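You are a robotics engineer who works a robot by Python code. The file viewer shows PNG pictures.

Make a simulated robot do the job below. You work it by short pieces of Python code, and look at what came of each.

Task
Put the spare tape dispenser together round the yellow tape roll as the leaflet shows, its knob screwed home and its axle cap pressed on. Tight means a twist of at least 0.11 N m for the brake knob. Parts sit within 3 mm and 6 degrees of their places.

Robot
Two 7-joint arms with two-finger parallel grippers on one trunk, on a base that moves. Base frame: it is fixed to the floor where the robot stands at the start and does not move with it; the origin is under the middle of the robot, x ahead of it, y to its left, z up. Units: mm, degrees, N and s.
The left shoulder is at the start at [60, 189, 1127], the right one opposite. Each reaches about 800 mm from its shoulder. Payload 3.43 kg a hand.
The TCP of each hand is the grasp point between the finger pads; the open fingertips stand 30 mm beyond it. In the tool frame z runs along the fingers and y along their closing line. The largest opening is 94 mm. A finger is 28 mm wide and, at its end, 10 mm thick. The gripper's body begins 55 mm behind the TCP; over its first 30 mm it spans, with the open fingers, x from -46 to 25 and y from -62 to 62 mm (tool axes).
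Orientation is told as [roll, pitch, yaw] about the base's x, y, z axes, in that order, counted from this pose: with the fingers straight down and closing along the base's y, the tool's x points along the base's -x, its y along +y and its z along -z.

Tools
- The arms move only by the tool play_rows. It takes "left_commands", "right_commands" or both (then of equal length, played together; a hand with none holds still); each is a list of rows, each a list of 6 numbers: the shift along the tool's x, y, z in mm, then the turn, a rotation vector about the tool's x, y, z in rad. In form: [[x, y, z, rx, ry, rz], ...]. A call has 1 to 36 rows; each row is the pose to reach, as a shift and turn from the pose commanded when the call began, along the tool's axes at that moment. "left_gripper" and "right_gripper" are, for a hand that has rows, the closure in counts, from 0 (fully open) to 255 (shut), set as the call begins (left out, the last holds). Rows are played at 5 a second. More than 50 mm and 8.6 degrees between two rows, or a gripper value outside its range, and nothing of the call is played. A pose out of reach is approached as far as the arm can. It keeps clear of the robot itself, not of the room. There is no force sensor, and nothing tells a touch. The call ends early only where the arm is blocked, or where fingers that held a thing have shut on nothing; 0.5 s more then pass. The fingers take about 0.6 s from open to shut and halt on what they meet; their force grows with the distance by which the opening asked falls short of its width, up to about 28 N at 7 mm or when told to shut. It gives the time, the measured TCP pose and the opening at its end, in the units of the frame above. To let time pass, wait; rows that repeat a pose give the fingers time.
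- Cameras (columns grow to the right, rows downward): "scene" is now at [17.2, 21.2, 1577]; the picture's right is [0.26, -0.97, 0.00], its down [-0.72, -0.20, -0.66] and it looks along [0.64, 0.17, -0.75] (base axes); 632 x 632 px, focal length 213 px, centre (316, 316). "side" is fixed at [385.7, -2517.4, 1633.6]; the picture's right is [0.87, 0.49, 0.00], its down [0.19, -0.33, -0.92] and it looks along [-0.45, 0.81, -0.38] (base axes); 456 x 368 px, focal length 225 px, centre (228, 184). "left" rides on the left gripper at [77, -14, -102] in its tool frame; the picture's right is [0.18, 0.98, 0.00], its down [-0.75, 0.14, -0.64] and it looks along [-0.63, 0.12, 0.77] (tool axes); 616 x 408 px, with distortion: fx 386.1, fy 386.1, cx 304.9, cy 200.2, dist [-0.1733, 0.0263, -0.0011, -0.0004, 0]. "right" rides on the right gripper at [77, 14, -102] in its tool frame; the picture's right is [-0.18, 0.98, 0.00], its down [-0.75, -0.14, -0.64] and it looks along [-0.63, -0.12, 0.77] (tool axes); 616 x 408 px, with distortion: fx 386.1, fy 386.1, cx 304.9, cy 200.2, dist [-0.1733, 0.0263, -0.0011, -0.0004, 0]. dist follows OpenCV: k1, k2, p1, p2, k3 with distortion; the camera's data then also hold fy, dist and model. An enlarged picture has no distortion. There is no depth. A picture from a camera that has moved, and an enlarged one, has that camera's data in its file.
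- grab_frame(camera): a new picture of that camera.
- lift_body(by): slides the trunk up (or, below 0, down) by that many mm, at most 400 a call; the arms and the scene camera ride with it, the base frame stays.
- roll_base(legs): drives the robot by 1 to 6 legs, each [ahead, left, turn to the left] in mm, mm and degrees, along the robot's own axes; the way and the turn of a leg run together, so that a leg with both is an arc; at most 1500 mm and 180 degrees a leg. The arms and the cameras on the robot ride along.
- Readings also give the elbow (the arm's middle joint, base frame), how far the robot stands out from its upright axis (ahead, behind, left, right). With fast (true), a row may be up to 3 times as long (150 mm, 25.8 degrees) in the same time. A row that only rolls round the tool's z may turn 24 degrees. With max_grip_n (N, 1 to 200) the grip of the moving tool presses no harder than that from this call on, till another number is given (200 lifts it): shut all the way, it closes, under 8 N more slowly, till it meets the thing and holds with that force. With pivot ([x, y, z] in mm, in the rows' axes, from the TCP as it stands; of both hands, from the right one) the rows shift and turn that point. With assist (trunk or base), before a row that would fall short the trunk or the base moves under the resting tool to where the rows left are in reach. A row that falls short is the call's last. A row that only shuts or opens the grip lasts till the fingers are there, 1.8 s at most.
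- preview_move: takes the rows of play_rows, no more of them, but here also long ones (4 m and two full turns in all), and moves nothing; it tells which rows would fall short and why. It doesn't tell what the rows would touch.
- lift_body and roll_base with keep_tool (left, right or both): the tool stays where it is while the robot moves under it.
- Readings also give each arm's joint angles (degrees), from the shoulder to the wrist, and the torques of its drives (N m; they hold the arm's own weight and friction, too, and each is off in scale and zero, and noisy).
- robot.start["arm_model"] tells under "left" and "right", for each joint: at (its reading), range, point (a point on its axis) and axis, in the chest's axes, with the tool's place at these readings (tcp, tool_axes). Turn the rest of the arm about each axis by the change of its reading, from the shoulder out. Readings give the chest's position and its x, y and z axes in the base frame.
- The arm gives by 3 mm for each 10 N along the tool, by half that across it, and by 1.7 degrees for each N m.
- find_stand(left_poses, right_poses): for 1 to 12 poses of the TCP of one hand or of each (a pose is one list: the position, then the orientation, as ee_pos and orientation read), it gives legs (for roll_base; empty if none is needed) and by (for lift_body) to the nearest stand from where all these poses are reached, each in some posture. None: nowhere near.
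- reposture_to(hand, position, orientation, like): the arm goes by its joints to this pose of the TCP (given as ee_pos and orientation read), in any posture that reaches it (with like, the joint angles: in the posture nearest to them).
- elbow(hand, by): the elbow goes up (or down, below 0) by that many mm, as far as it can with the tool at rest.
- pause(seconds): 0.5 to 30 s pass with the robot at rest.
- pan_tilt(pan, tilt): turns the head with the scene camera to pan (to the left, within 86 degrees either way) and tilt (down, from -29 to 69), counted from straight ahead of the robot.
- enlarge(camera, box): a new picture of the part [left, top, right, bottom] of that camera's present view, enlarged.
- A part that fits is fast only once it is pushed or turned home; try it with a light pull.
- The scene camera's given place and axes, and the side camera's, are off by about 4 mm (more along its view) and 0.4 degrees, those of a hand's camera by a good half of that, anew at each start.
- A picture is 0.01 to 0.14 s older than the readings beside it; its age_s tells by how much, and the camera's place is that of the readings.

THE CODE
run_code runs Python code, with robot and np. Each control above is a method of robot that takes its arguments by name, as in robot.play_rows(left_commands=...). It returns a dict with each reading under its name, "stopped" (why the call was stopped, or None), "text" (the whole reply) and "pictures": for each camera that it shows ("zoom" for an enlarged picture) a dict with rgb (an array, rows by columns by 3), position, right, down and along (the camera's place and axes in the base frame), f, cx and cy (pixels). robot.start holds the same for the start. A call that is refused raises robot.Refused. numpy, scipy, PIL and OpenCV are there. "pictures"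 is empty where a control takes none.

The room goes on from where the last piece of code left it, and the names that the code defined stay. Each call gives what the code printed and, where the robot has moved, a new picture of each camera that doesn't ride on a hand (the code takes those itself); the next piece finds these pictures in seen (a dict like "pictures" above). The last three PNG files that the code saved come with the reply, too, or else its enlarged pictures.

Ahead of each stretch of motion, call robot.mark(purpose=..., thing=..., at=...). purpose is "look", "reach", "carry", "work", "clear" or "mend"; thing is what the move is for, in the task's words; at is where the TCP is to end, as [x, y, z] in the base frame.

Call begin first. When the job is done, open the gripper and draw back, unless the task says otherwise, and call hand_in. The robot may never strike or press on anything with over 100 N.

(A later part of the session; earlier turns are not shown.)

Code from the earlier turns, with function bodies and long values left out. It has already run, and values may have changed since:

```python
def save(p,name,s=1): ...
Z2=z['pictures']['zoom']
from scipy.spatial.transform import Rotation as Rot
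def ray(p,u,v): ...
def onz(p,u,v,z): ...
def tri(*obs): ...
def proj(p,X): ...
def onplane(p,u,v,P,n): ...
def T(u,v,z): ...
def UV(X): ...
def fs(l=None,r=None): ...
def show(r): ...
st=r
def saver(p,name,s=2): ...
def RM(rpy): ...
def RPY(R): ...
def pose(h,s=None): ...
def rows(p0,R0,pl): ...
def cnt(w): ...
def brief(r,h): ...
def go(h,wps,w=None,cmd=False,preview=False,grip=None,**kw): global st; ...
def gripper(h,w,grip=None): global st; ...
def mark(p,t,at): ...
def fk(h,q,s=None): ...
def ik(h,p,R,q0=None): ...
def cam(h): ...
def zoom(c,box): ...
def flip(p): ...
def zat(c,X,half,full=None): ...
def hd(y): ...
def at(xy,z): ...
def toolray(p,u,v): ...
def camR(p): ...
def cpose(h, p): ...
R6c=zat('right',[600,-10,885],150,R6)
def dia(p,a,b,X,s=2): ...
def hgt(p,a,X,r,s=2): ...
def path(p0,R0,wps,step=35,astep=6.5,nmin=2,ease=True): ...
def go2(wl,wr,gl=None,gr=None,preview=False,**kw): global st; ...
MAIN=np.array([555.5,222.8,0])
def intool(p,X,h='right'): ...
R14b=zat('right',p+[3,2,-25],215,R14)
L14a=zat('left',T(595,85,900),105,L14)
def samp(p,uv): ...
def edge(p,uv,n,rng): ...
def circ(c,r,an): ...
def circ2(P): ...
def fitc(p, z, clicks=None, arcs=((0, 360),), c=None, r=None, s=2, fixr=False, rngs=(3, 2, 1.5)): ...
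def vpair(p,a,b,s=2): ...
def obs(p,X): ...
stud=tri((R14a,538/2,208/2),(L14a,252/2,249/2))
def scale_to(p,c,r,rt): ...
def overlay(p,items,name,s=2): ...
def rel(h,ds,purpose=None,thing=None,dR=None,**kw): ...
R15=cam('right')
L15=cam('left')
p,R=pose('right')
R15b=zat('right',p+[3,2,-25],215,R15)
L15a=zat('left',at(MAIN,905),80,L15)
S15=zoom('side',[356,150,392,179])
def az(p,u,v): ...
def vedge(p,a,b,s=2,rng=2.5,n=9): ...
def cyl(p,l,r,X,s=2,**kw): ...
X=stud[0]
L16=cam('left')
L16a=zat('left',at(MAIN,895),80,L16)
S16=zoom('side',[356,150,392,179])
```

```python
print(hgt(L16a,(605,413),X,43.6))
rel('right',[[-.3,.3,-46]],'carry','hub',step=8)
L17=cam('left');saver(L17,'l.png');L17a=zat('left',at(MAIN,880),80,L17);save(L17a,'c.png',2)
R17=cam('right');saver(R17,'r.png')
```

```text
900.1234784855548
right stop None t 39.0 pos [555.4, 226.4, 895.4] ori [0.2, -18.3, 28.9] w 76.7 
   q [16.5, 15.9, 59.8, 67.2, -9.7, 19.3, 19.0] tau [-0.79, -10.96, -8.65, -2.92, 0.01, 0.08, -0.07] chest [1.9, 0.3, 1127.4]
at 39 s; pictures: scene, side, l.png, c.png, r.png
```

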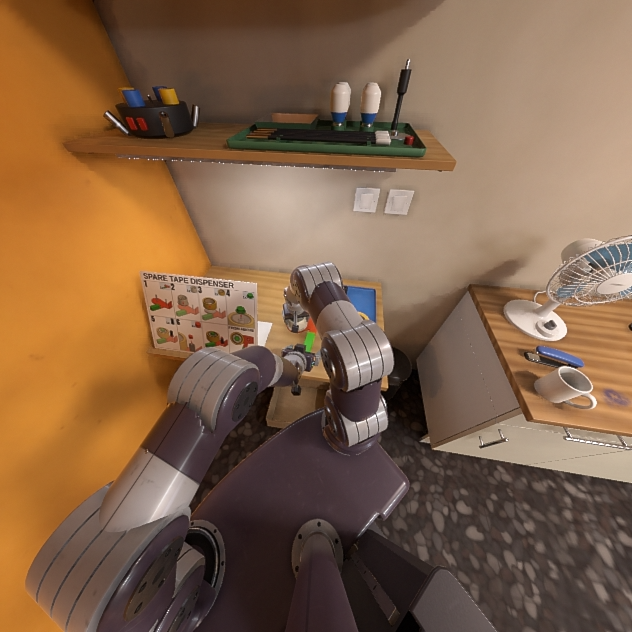

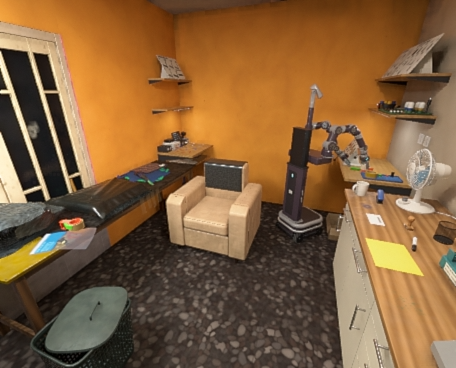

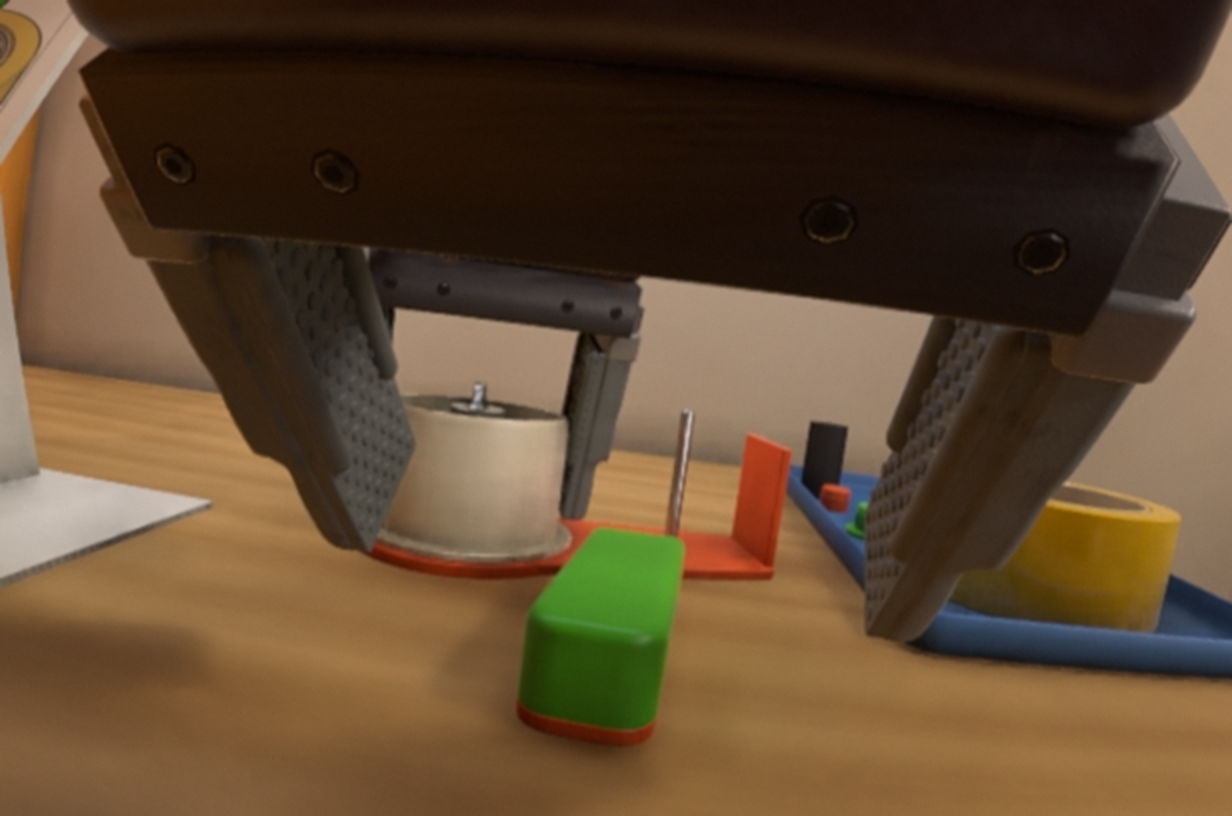

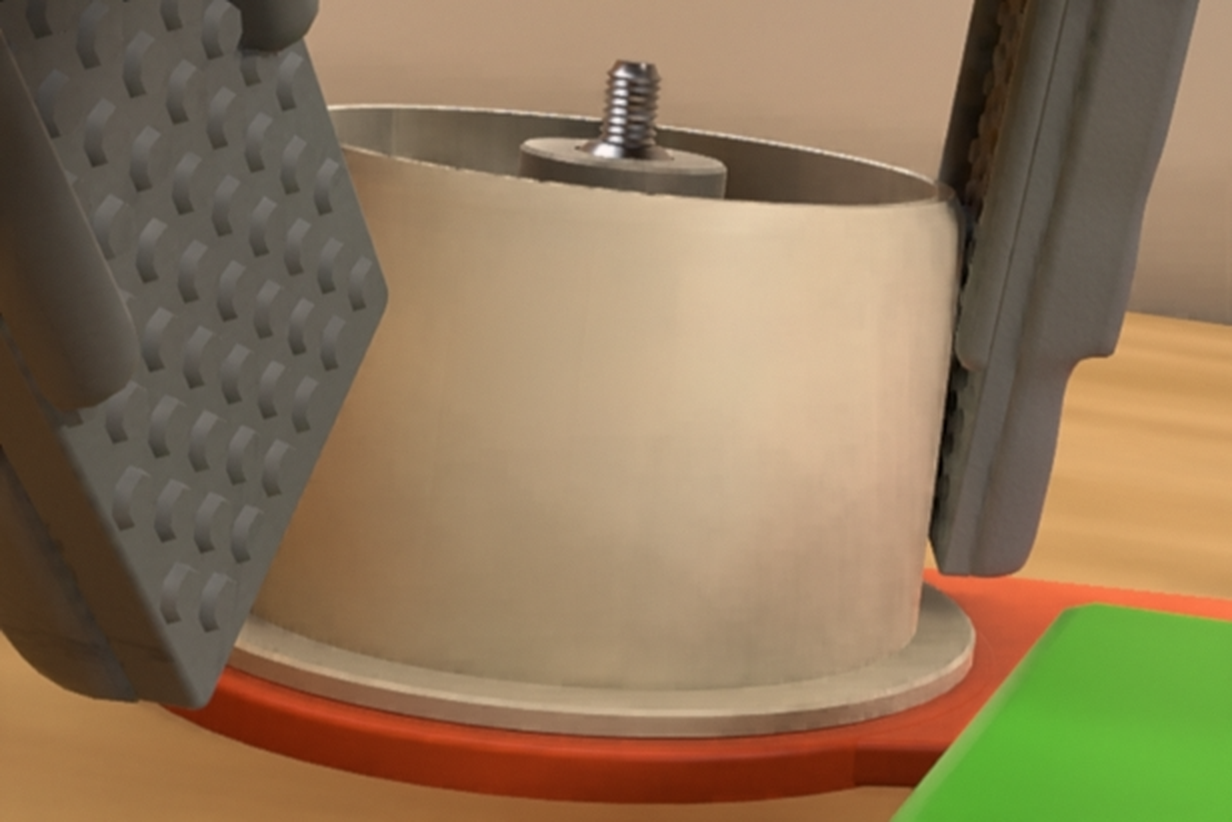

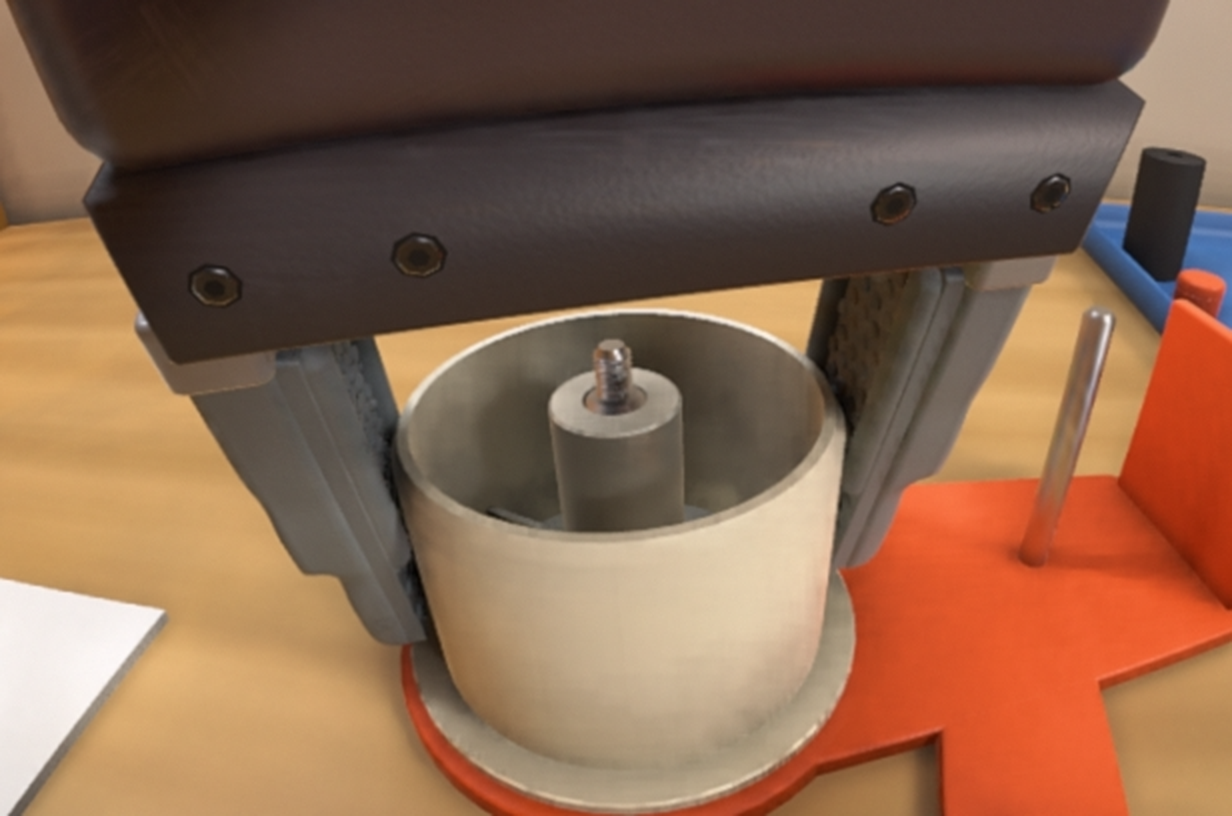

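```python
R17a=zat('right',at([592,147],885),140,R17)
c,r=circ2(np.array([onz(Z2,u/1.5,v/1.5,901) for u,v in [(355,605),(400,532),(455,517),(520,527),(400,676),(480,694)]]));print(c,r)
c2,r2=circ2(np.array([onz(Z2,u/1.5,v/1.5,901) for u,v in [(307,595),(360,512),(455,485),(520,496),(370,698),(480,733)]]));print(c2,r2)
TAPE=at(c,901)+[2,1,0]
mark('clear','hub',pose('right')[0]+[0,0,60])
gripper('right',88)
p,R=pose('right')
g=TAPE-45*hd(15+90)
W=[(p+[-2,-2,60],[0,-17,28]),(T(590,20,975),[0,-9,21]),(at(g-14*hd(15),958),[0,0,15])]
mark('reach','yellow tape roll',W[-1][0])
go('right',W,step=35)
R18=cam('right');saver(R18,'r.png');R18a=zat('right',TAPE,215,R18);save(R18a,'a.png',2)
L18=cam('left');L18a=zat('left',at(MAIN,880),80,L18);save(L18a,'c.png',2)
```

```text
[605.559 -18.06  901.   ] 38.333437435143786
[605.204 -17.592 901.   ] 52.61837393048127
right stop None t 39.8 pos [554.0, 225.4, 894.3] ori [0.0, -18.2, 28.8] w 87.7 
   q [16.6, 16.0, 59.9, 67.3, -9.7, 19.0, 19.1] tau [0.01, -12.31, -10.53, -4.28, -0.02, -0.22, -0.07] chest [1.9, 0.3, 1127.3]
right stop None t 43.3 pos [606.9, -64.7, 957.4] ori [0.0, -0.1, 15.4] w 87.7 
   q [56.8, 13.8, 48.6, 71.2, 0.0, 46.2, -16.3] tau [-0.2, -12.16, -10.33, -4.51, -0.03, 0.04, -0.04] chest [2.2, -0.4, 1127.3]
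at 43 s; pictures: scene, side, r.png, a.png, c.png
```

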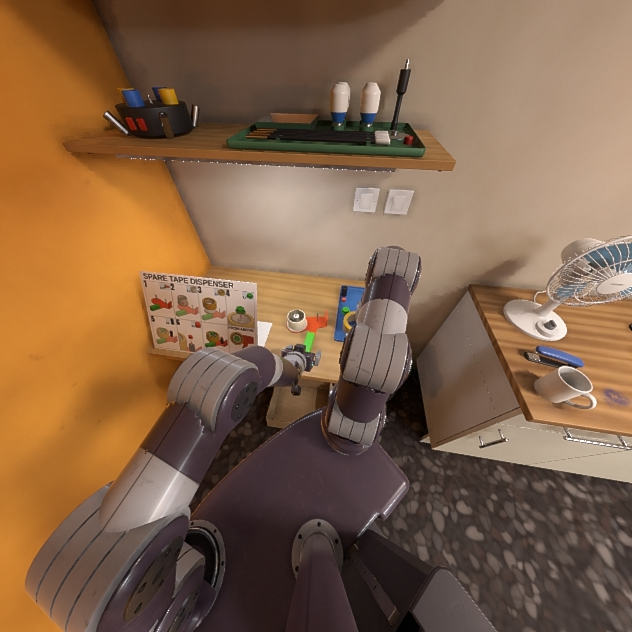

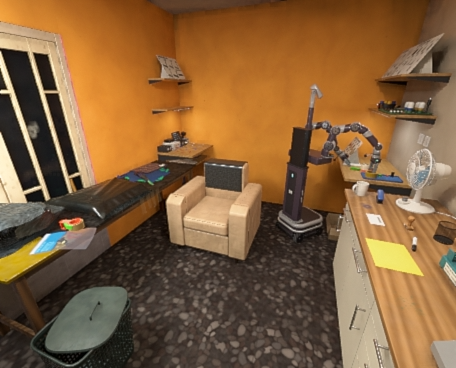

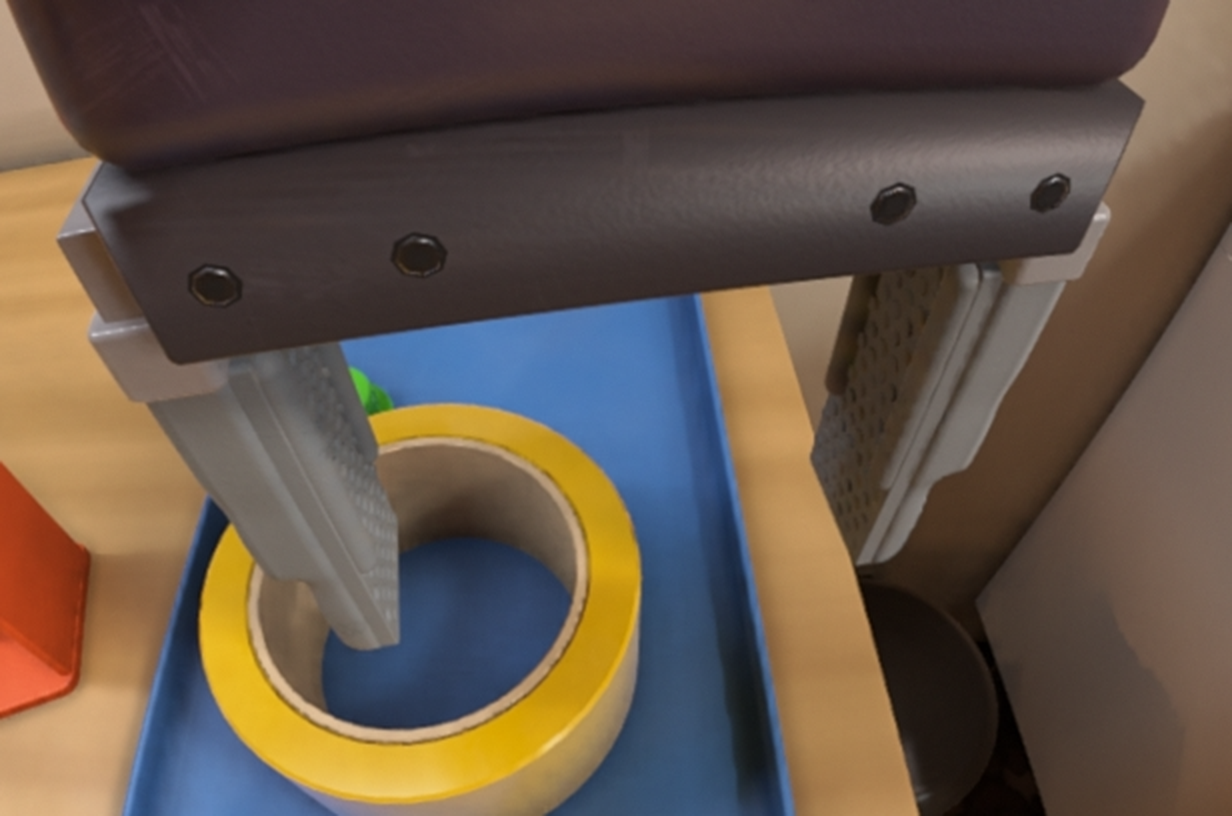

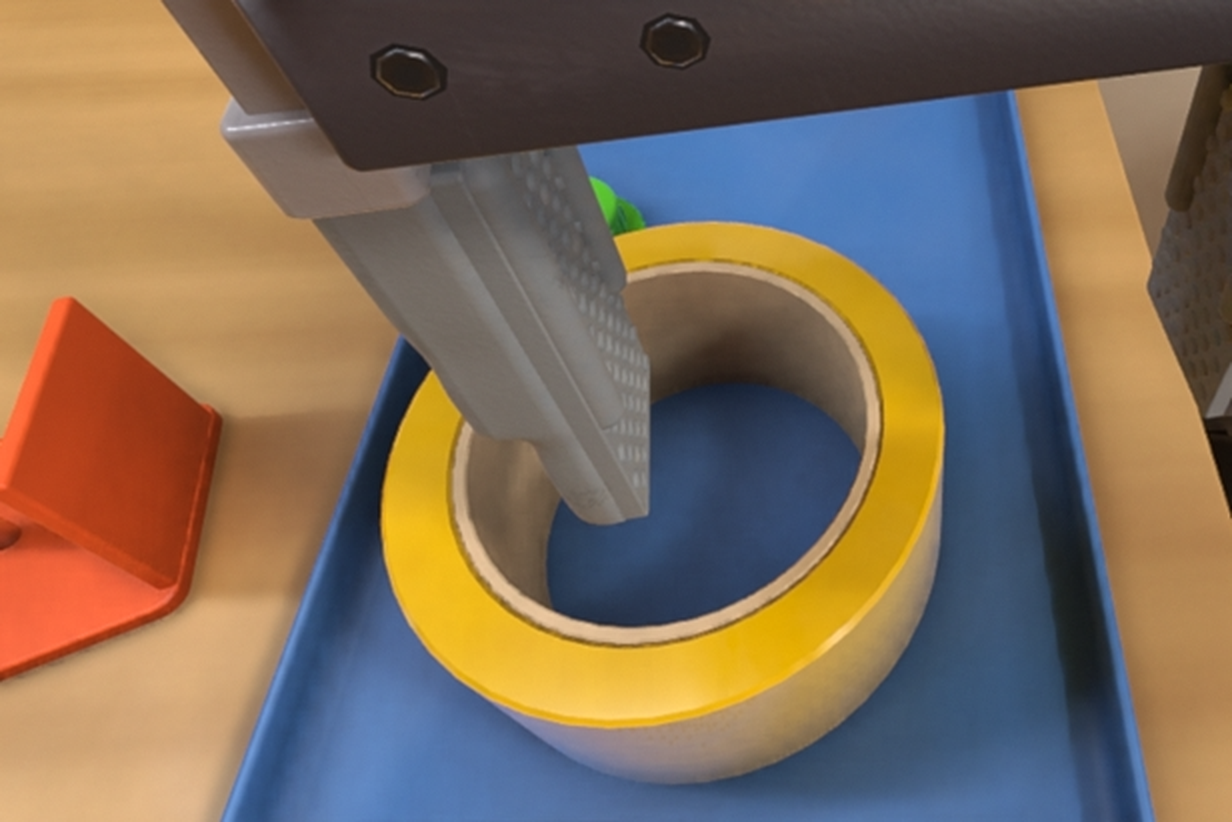

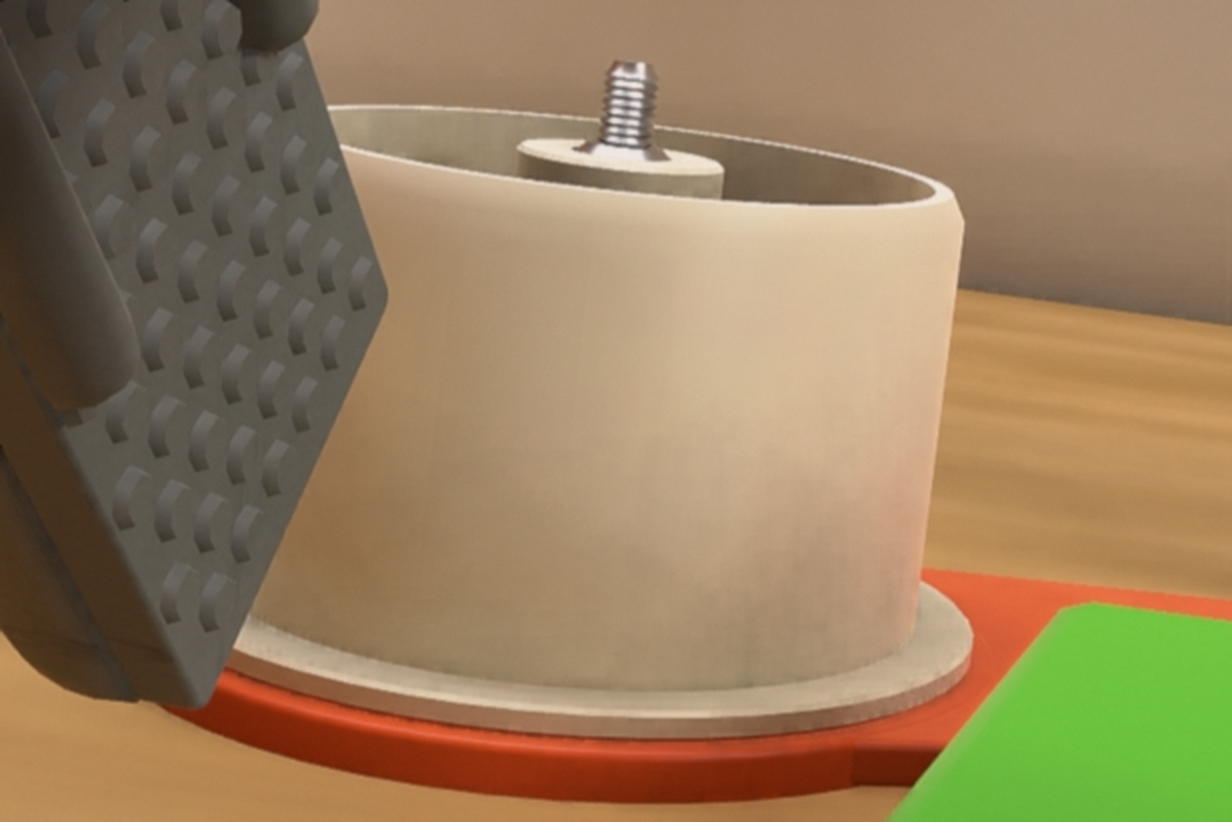

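```python
ti=fitc(R18a,901,[(468,490),(530,595),(630,627),(780,573),(866,430),(800,299),(700,272)],arcs=((85,365),),rngs=(2,1.5,1));print(ti)
tb=fitc(R18a,853,[(547,570),(556,510),(680,395),(740,383),(820,410),(858,450)],arcs=((-50,10),(55,85)),rngs=(2,1.5,1));print(tb)
to=fitc(R18a,900.3,[(381,520),(420,640),(620,726),(850,630),(945,430),(850,262),(720,221)],arcs=((80,130),(-90,5)),rngs=(2,1.5,1));print(to)
t=scale_to(R18a,ti[0],ti[1],38);b=scale_to(R18a,tb[0],tb[1],38);print(t,b,t-b)
print(cpose('right',R18a))
# roll top height from the low views
for p,cl in [(R6c,[(827,215),(900,172),(1050,152),(1200,144),(900,268),(1050,298),(1200,314)])]:
    for z in (900,901,902): print(z,circ2(np.array([onz(p,u/2,v/2,z) for u,v in cl])))
```

```text
(array([610.276, -15.528, 901.   ]), 37.409, 0.2)
(array([610.587, -15.225, 853.   ]), 37.675, 0.1)
(array([610.277, -15.284, 900.3  ]), 52.203, 0.1)
[611.559 -14.661 898.505] [611.29  -14.749 851.224] [ 0.269  0.088 47.282]
[607.215 -62.99  957.235]
900 (array([608.213,  -9.056, 900.   ]), np.float64(35.29297814352865))
901 (array([604.264,  -6.75 , 901.   ]), np.float64(34.290336718985564))
902 (array([600.315,  -4.444, 902.   ]), np.float64(33.287695294458075))
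at 43 s; pictures: none, as the robot has not moved
```

```python
TAPE=np.array([611,-15,899.5]);g=at(TAPE-44*hd(105),913.5)
d=g-cpose('right',R18a);p,R=pose('right')
mark('reach','yellow tape roll',p+d)
go('right',[(p+d*[.9,.9,.5],[0,0,15]),(p+d,[0,0,15])],w=40,step=14)
R19=cam('right');R19a=zat('right',TAPE,260,R19)
t19=fitc(R19a,899.5,c=TAPE,r=37.8,arcs=((60,200),),rngs=(6,3,2,1));print(t19,intool(R19a,t19[0]));overlay(R19a,[t19],'a.png')
```

```text
right stop None t 44.7 pos [622.6, -59.3, 913.4] ori [0.1, 0.3, 14.8] w 39.8 
   q [56.0, 21.2, 50.3, 64.7, 0.0, 43.8, -15.0] tau [-0.09, -13.05, -10.29, -4.29, -0.03, 0.04, -0.06] chest [2.9, -0.3, 1125.6]
(array([611.252, -15.166, 899.5  ]), 37.807, 0.1) [-0.017 44.003 14.351]
at 45 s; pictures: scene, side, a.png
```

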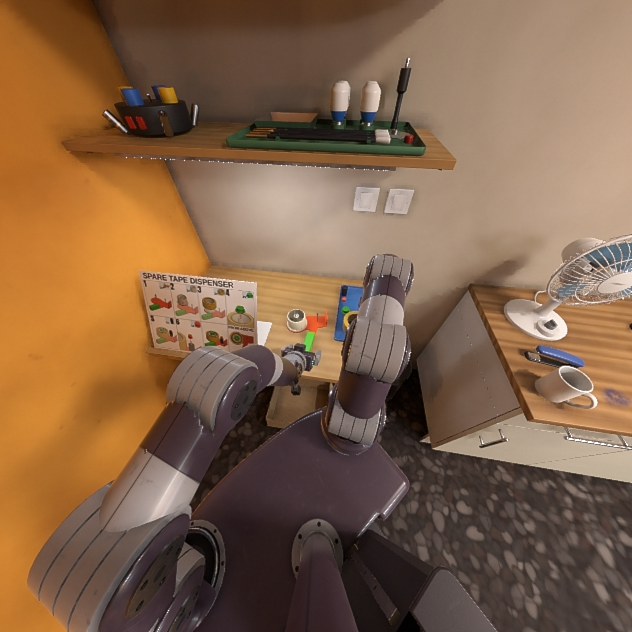

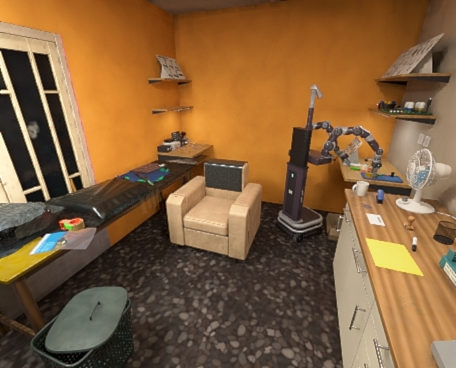

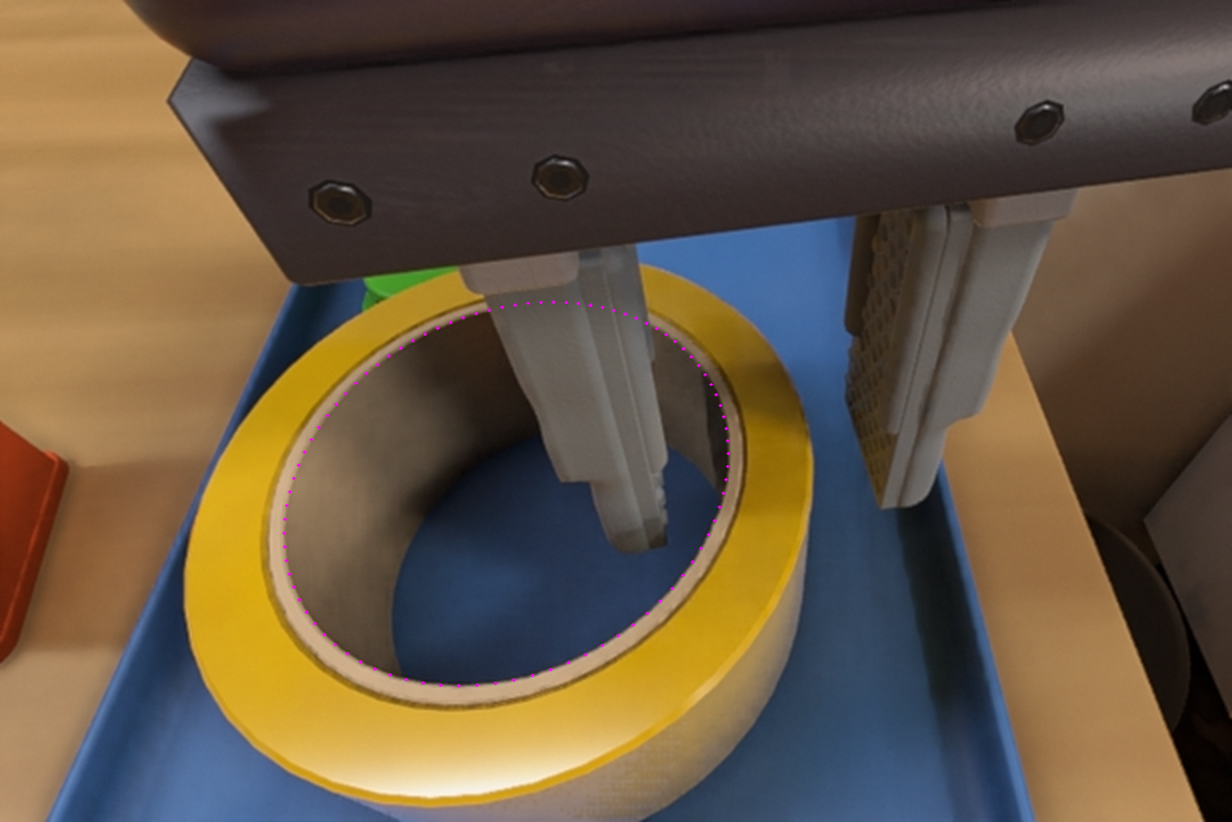

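```python
gripper('right',0)
R20=cam('right');R20a=zat('right',TAPE,260,R20);overlay(R20a,[t19],'a.png')
rel('right',[[0,0,25]],'carry','yellow tape roll',step=7,w=0)
R21=cam('right');R21a=zat('right',TAPE+[0,0,25],260,R21);overlay(R21a,[(t19[0]+cpose('right',R21a)-cpose('right',R19a),t19[1])],'b.png')
S21=zoom('side',[360,152,396,181]);save(S21,'s.png',2.5)
```

```text
right stop None t 45.3 pos [623.2, -57.6, 913.2] ori [0.1, 0.3, 14.8] w 16.3 
   q [55.9, 21.3, 50.2, 64.7, -0.1, 43.9, -14.8] tau [-0.23, -13.02, -10.3, -4.24, 0.0, 0.01, -0.06] chest [2.9, -0.3, 1125.7]
right stop None t 46.8 pos [622.4, -58.8, 937.0] ori [-0.1, 0.1, 14.7] w 16.3 
   q [56.0, 18.5, 48.9, 66.0, -0.2, 46.7, -14.9] tau [0.0, -13.34, -11.13, -4.84, 0.03, 0.18, -0.04] chest [3.1, -0.2, 1125.6]
at 47 s; pictures: scene, side, a.png, b.png, s.png
```

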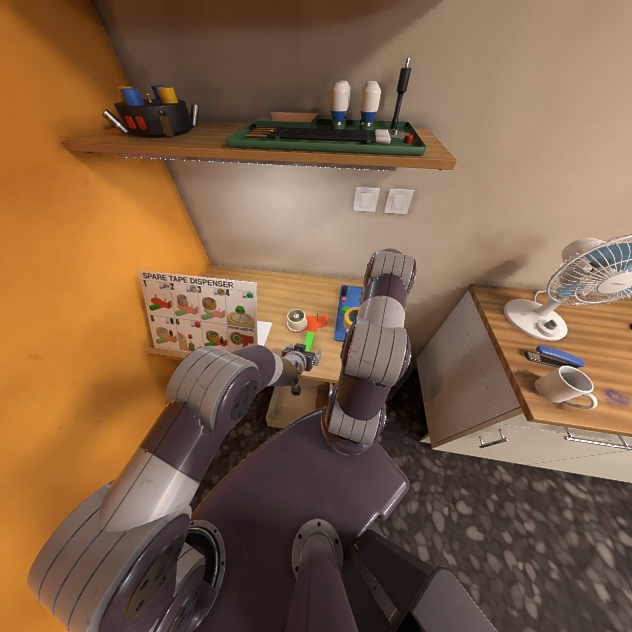

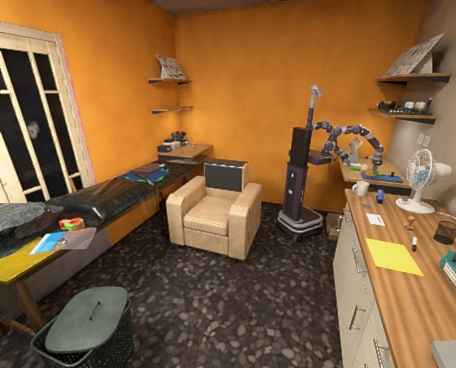

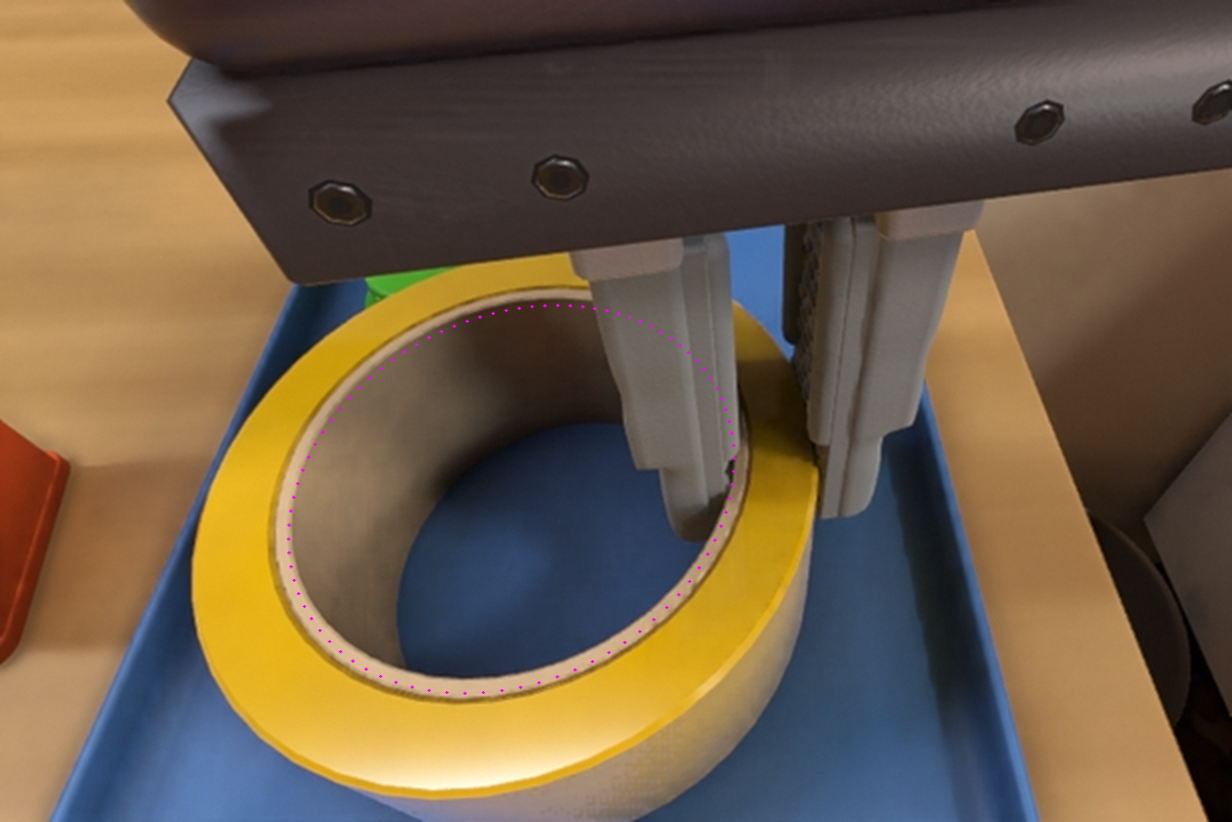

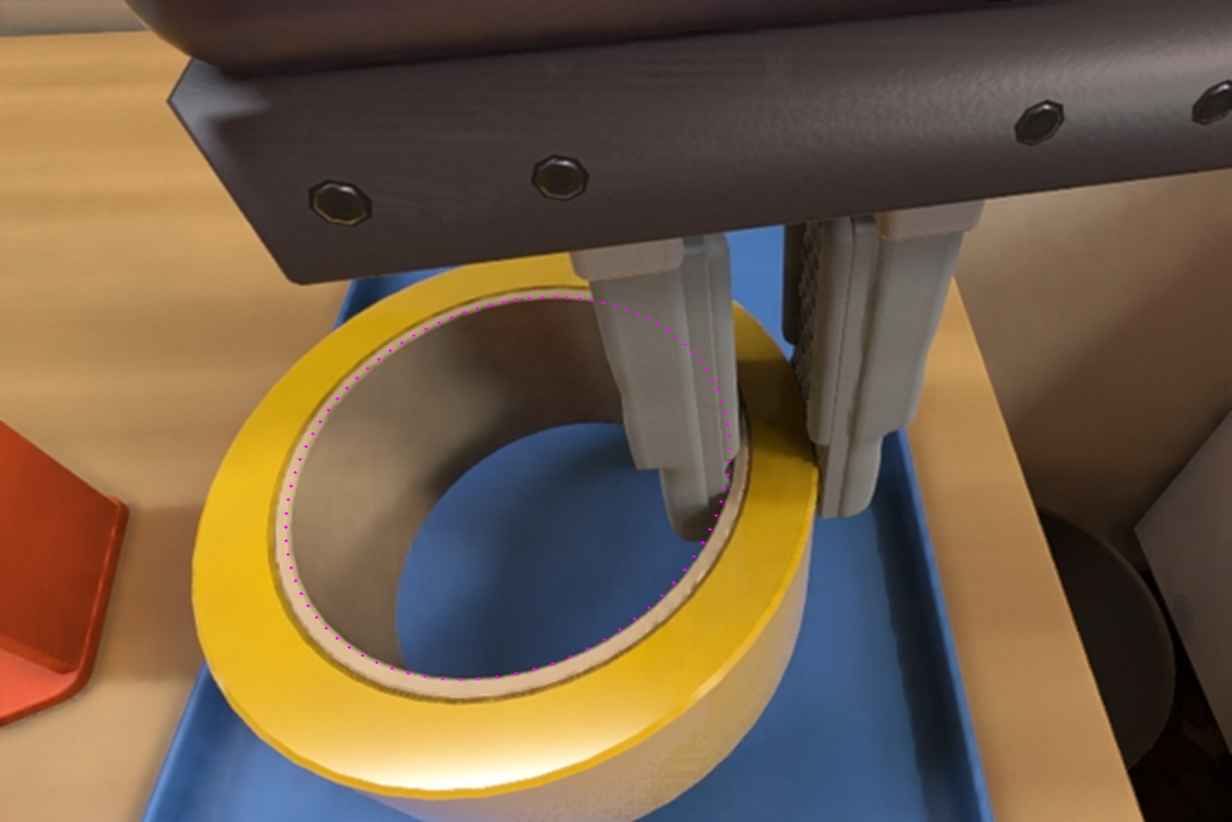

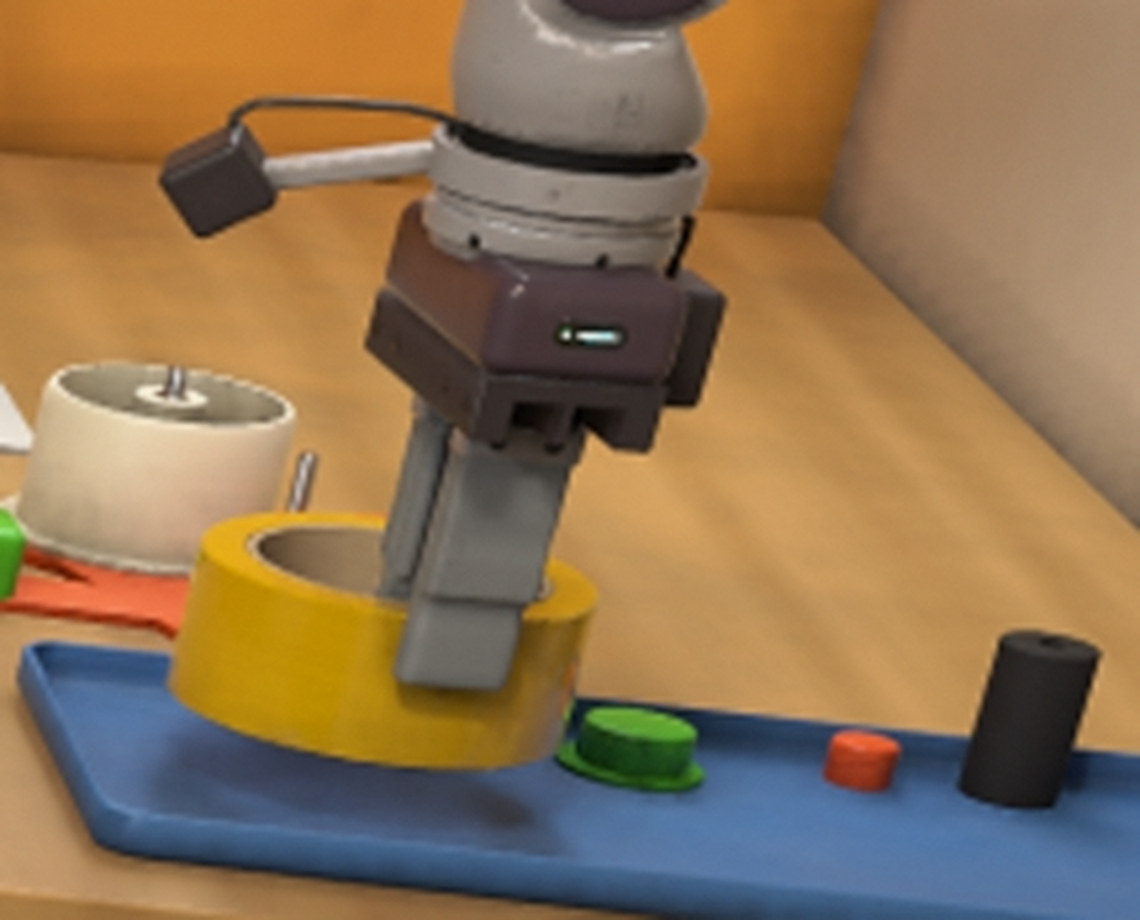

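```python
MAIN=np.array([556.2,225.8,0]);g=at(MAIN-43.3*hd(115)-1*hd(25),973)
p,R=pose('right')
W=[(p+T(-1,22,36),[0,.2,16]),(T(603,-50,990),[0,.2,19]),(at(g-10*hd(105),989),[0,.2,25]),(g,[0,.2,25])]
go('right',W,preview=True)
mark('carry','yellow tape roll',g)
go('right',W,step=22)
R22=cam('right');R22a=zat('right',at(MAIN,945),230,R22);save(R22a,'a.png',2)
L22=cam('left');L22a=zat('left',at(MAIN,905),90,L22);save(L22a,'c.png',2)
S22=zoom('side',[356,150,392,179]);save(S22,'s.png',2.5)
```

```text
10 every row is in reach
right stop None t 50.4 pos [572.8, 186.3, 975.0] ori [0.3, 0.1, 24.9] w 16.2 
   q [23.4, 23.2, 38.0, 67.2, 0.3, 51.6, 7.3] tau [-0.13, -13.93, -10.36, -5.23, 0.05, 0.17, -0.07] chest [3.3, 0.5, 1129.7]
at 50 s; pictures: scene, side, a.png, c.png, s.png
```

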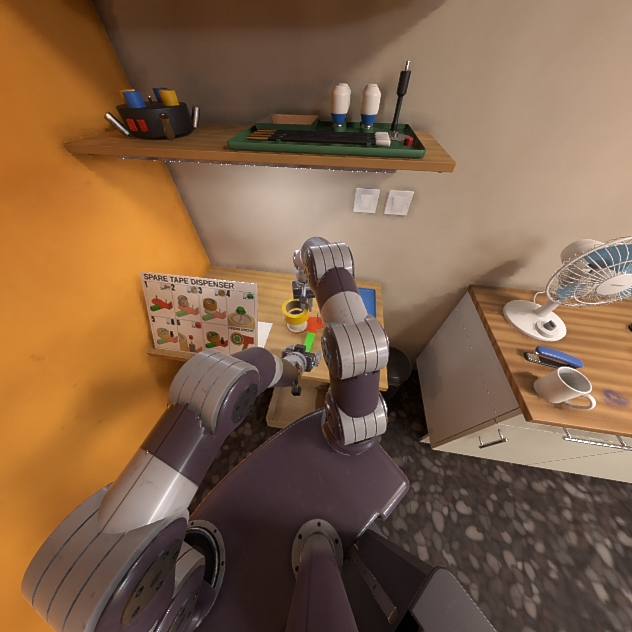

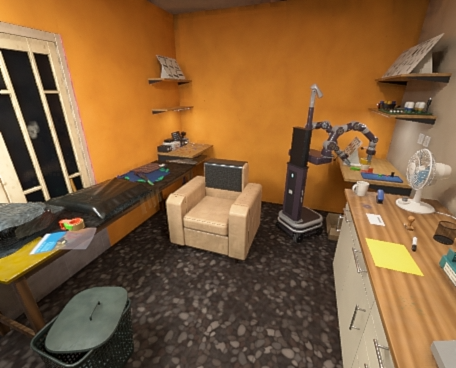

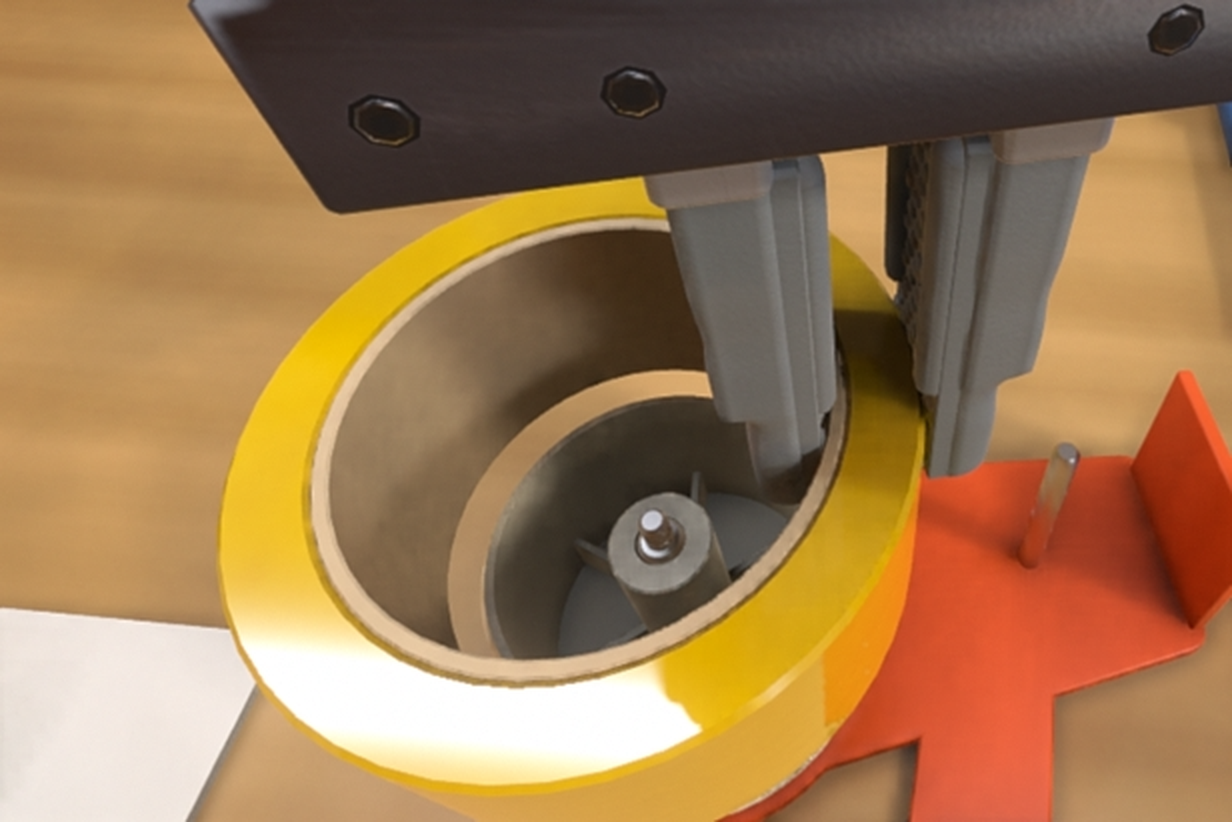

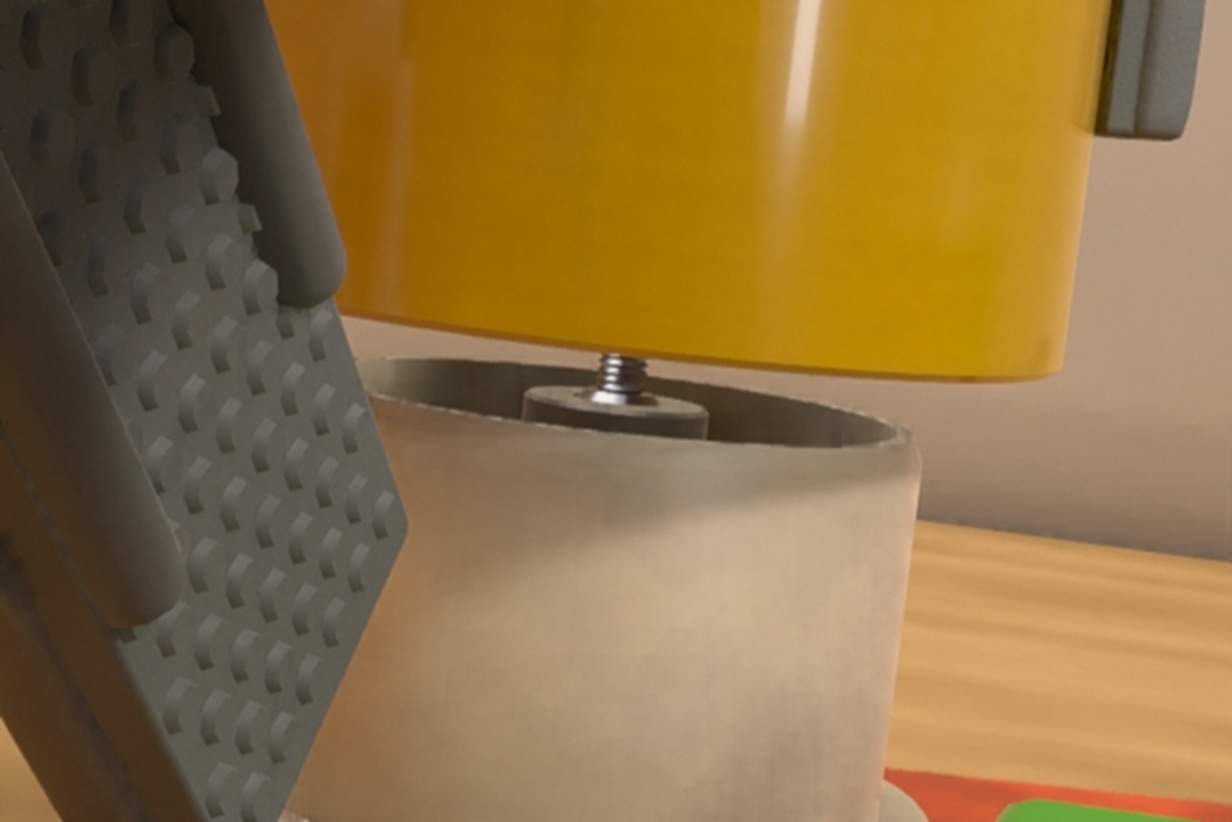

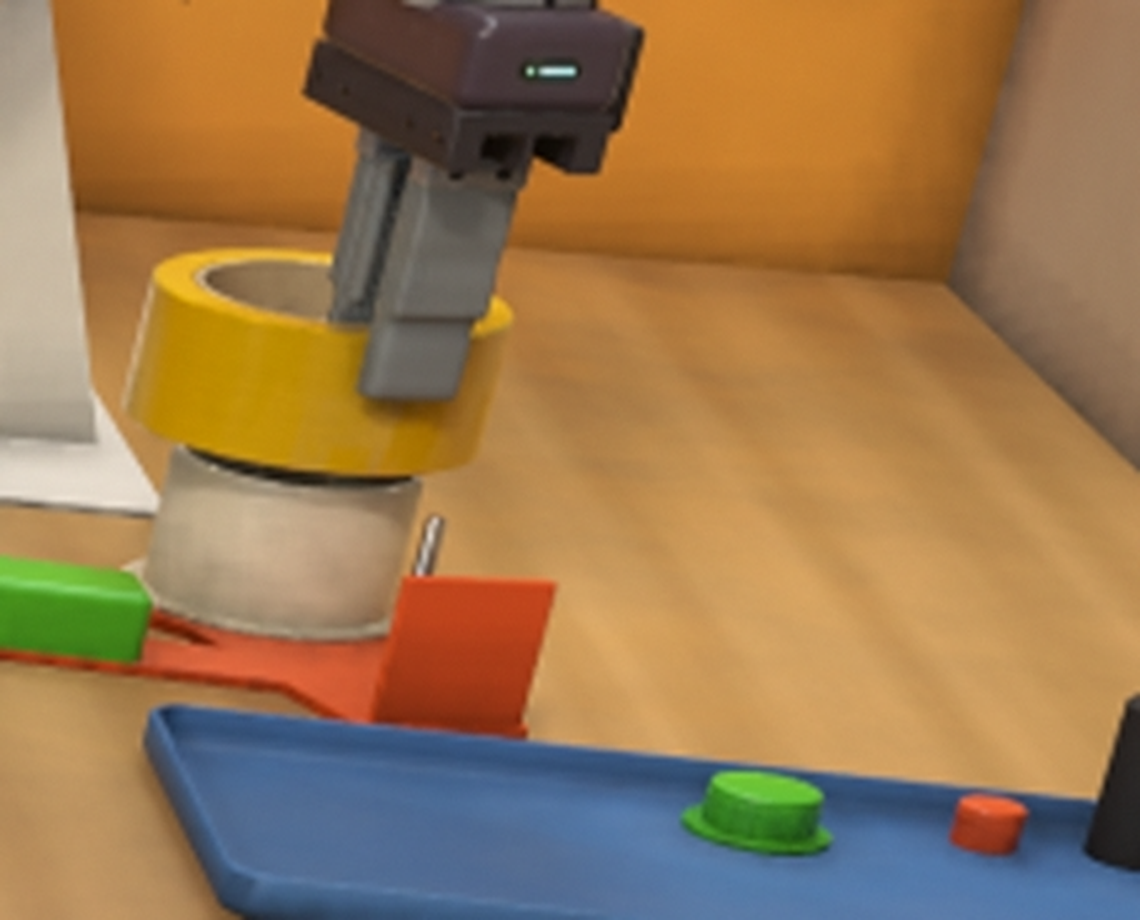

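```python
zb=hgt(L22a,(625,355),X,52);zh=hgt(L22a,(618,401),X,0);print('roll bottom',zb,'hub top',zh,'finger tip',hgt(L22a,(1110,137),[573,186],14))
s_=onz(R22a,652/2,520/2,zh+10.2);print('stud',s_)
tb=fitc(R22a,zb,[(448,590),(470,490),(560,403),(670,370),(455,640)],arcs=((-25,95),),rngs=(2,1.5,1));print('bottom',tb)
ti=fitc(R22a,zb+47.5,[(328,490),(400,335),(600,227),(380,605),(520,660),(700,603),(790,520)],arcs=((-15,225),),rngs=(2,1.5,1));print('top',ti)
print('side roll',cyl(S22,((149,290),(127,392)),((508,340),(482,440)),X,2.5,rng=2),'hub',cyl(S22,((171,460),(162,490)),((419,492),(399,575)),X,2.5,rng=2))
print('small axle',onz(R22a,1067/2,451/2,914.3))
```

```text
roll bottom 916.8497438208569 hub top 906.4640196309973 finger tip 945.6422984594474
stud [557.458 225.334 916.664]
bottom (array([555.283, 225.35 , 916.85 ]), 37.42, 0.08)
top (array([554.93 , 224.622, 964.35 ]), 37.031, 0.1)
side roll (np.float64(14.61), np.float64(105.03)) hub (np.float64(11.84), np.float64(74.46))
small axle [594.087 147.078 914.3  ]
at 50 s; pictures: none, as the robot has not moved
```

```python
z0=pose('right')[0][2]
rel('right',[[2.6,.2,-5],[2.6,.2,-19]],'carry','yellow tape roll',step=4)
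if st['stopped'] is None and pose('right')[0][2]<z0-16.5:
    rel('right',[[0,0,-17.5]],'carry','yellow tape roll',step=6)
R23=cam('right');R23a=zat('right',at(MAIN,915),230,R23);save(R23a,'a.png',2)
L23=cam('left');L23a=zat('left',at(MAIN,890),100,L23);save(L23a,'c.png',2)
```

```text
right stop None t 52.3 pos [576.2, 185.9, 955.6] ori [0.3, 0.1, 24.9] w 16.2 
   q [23.6, 26.5, 36.9, 68.2, 0.3, 48.3, 7.0] tau [-0.2, -14.46, -11.33, -5.12, 0.05, 0.18, -0.03] chest [2.7, 0.3, 1133.6]
right stop None t 53.6 pos [576.3, 187.2, 938.8] ori [0.3, 0.1, 24.9] w 16.2 
   q [23.6, 28.5, 37.5, 67.4, 0.4, 46.6, 7.0] tau [-0.4, -14.57, -11.27, -5.14, 0.0, 0.08, -0.01] chest [2.8, 0.3, 1133.6]
at 54 s; pictures: scene, side, a.png, c.png
```

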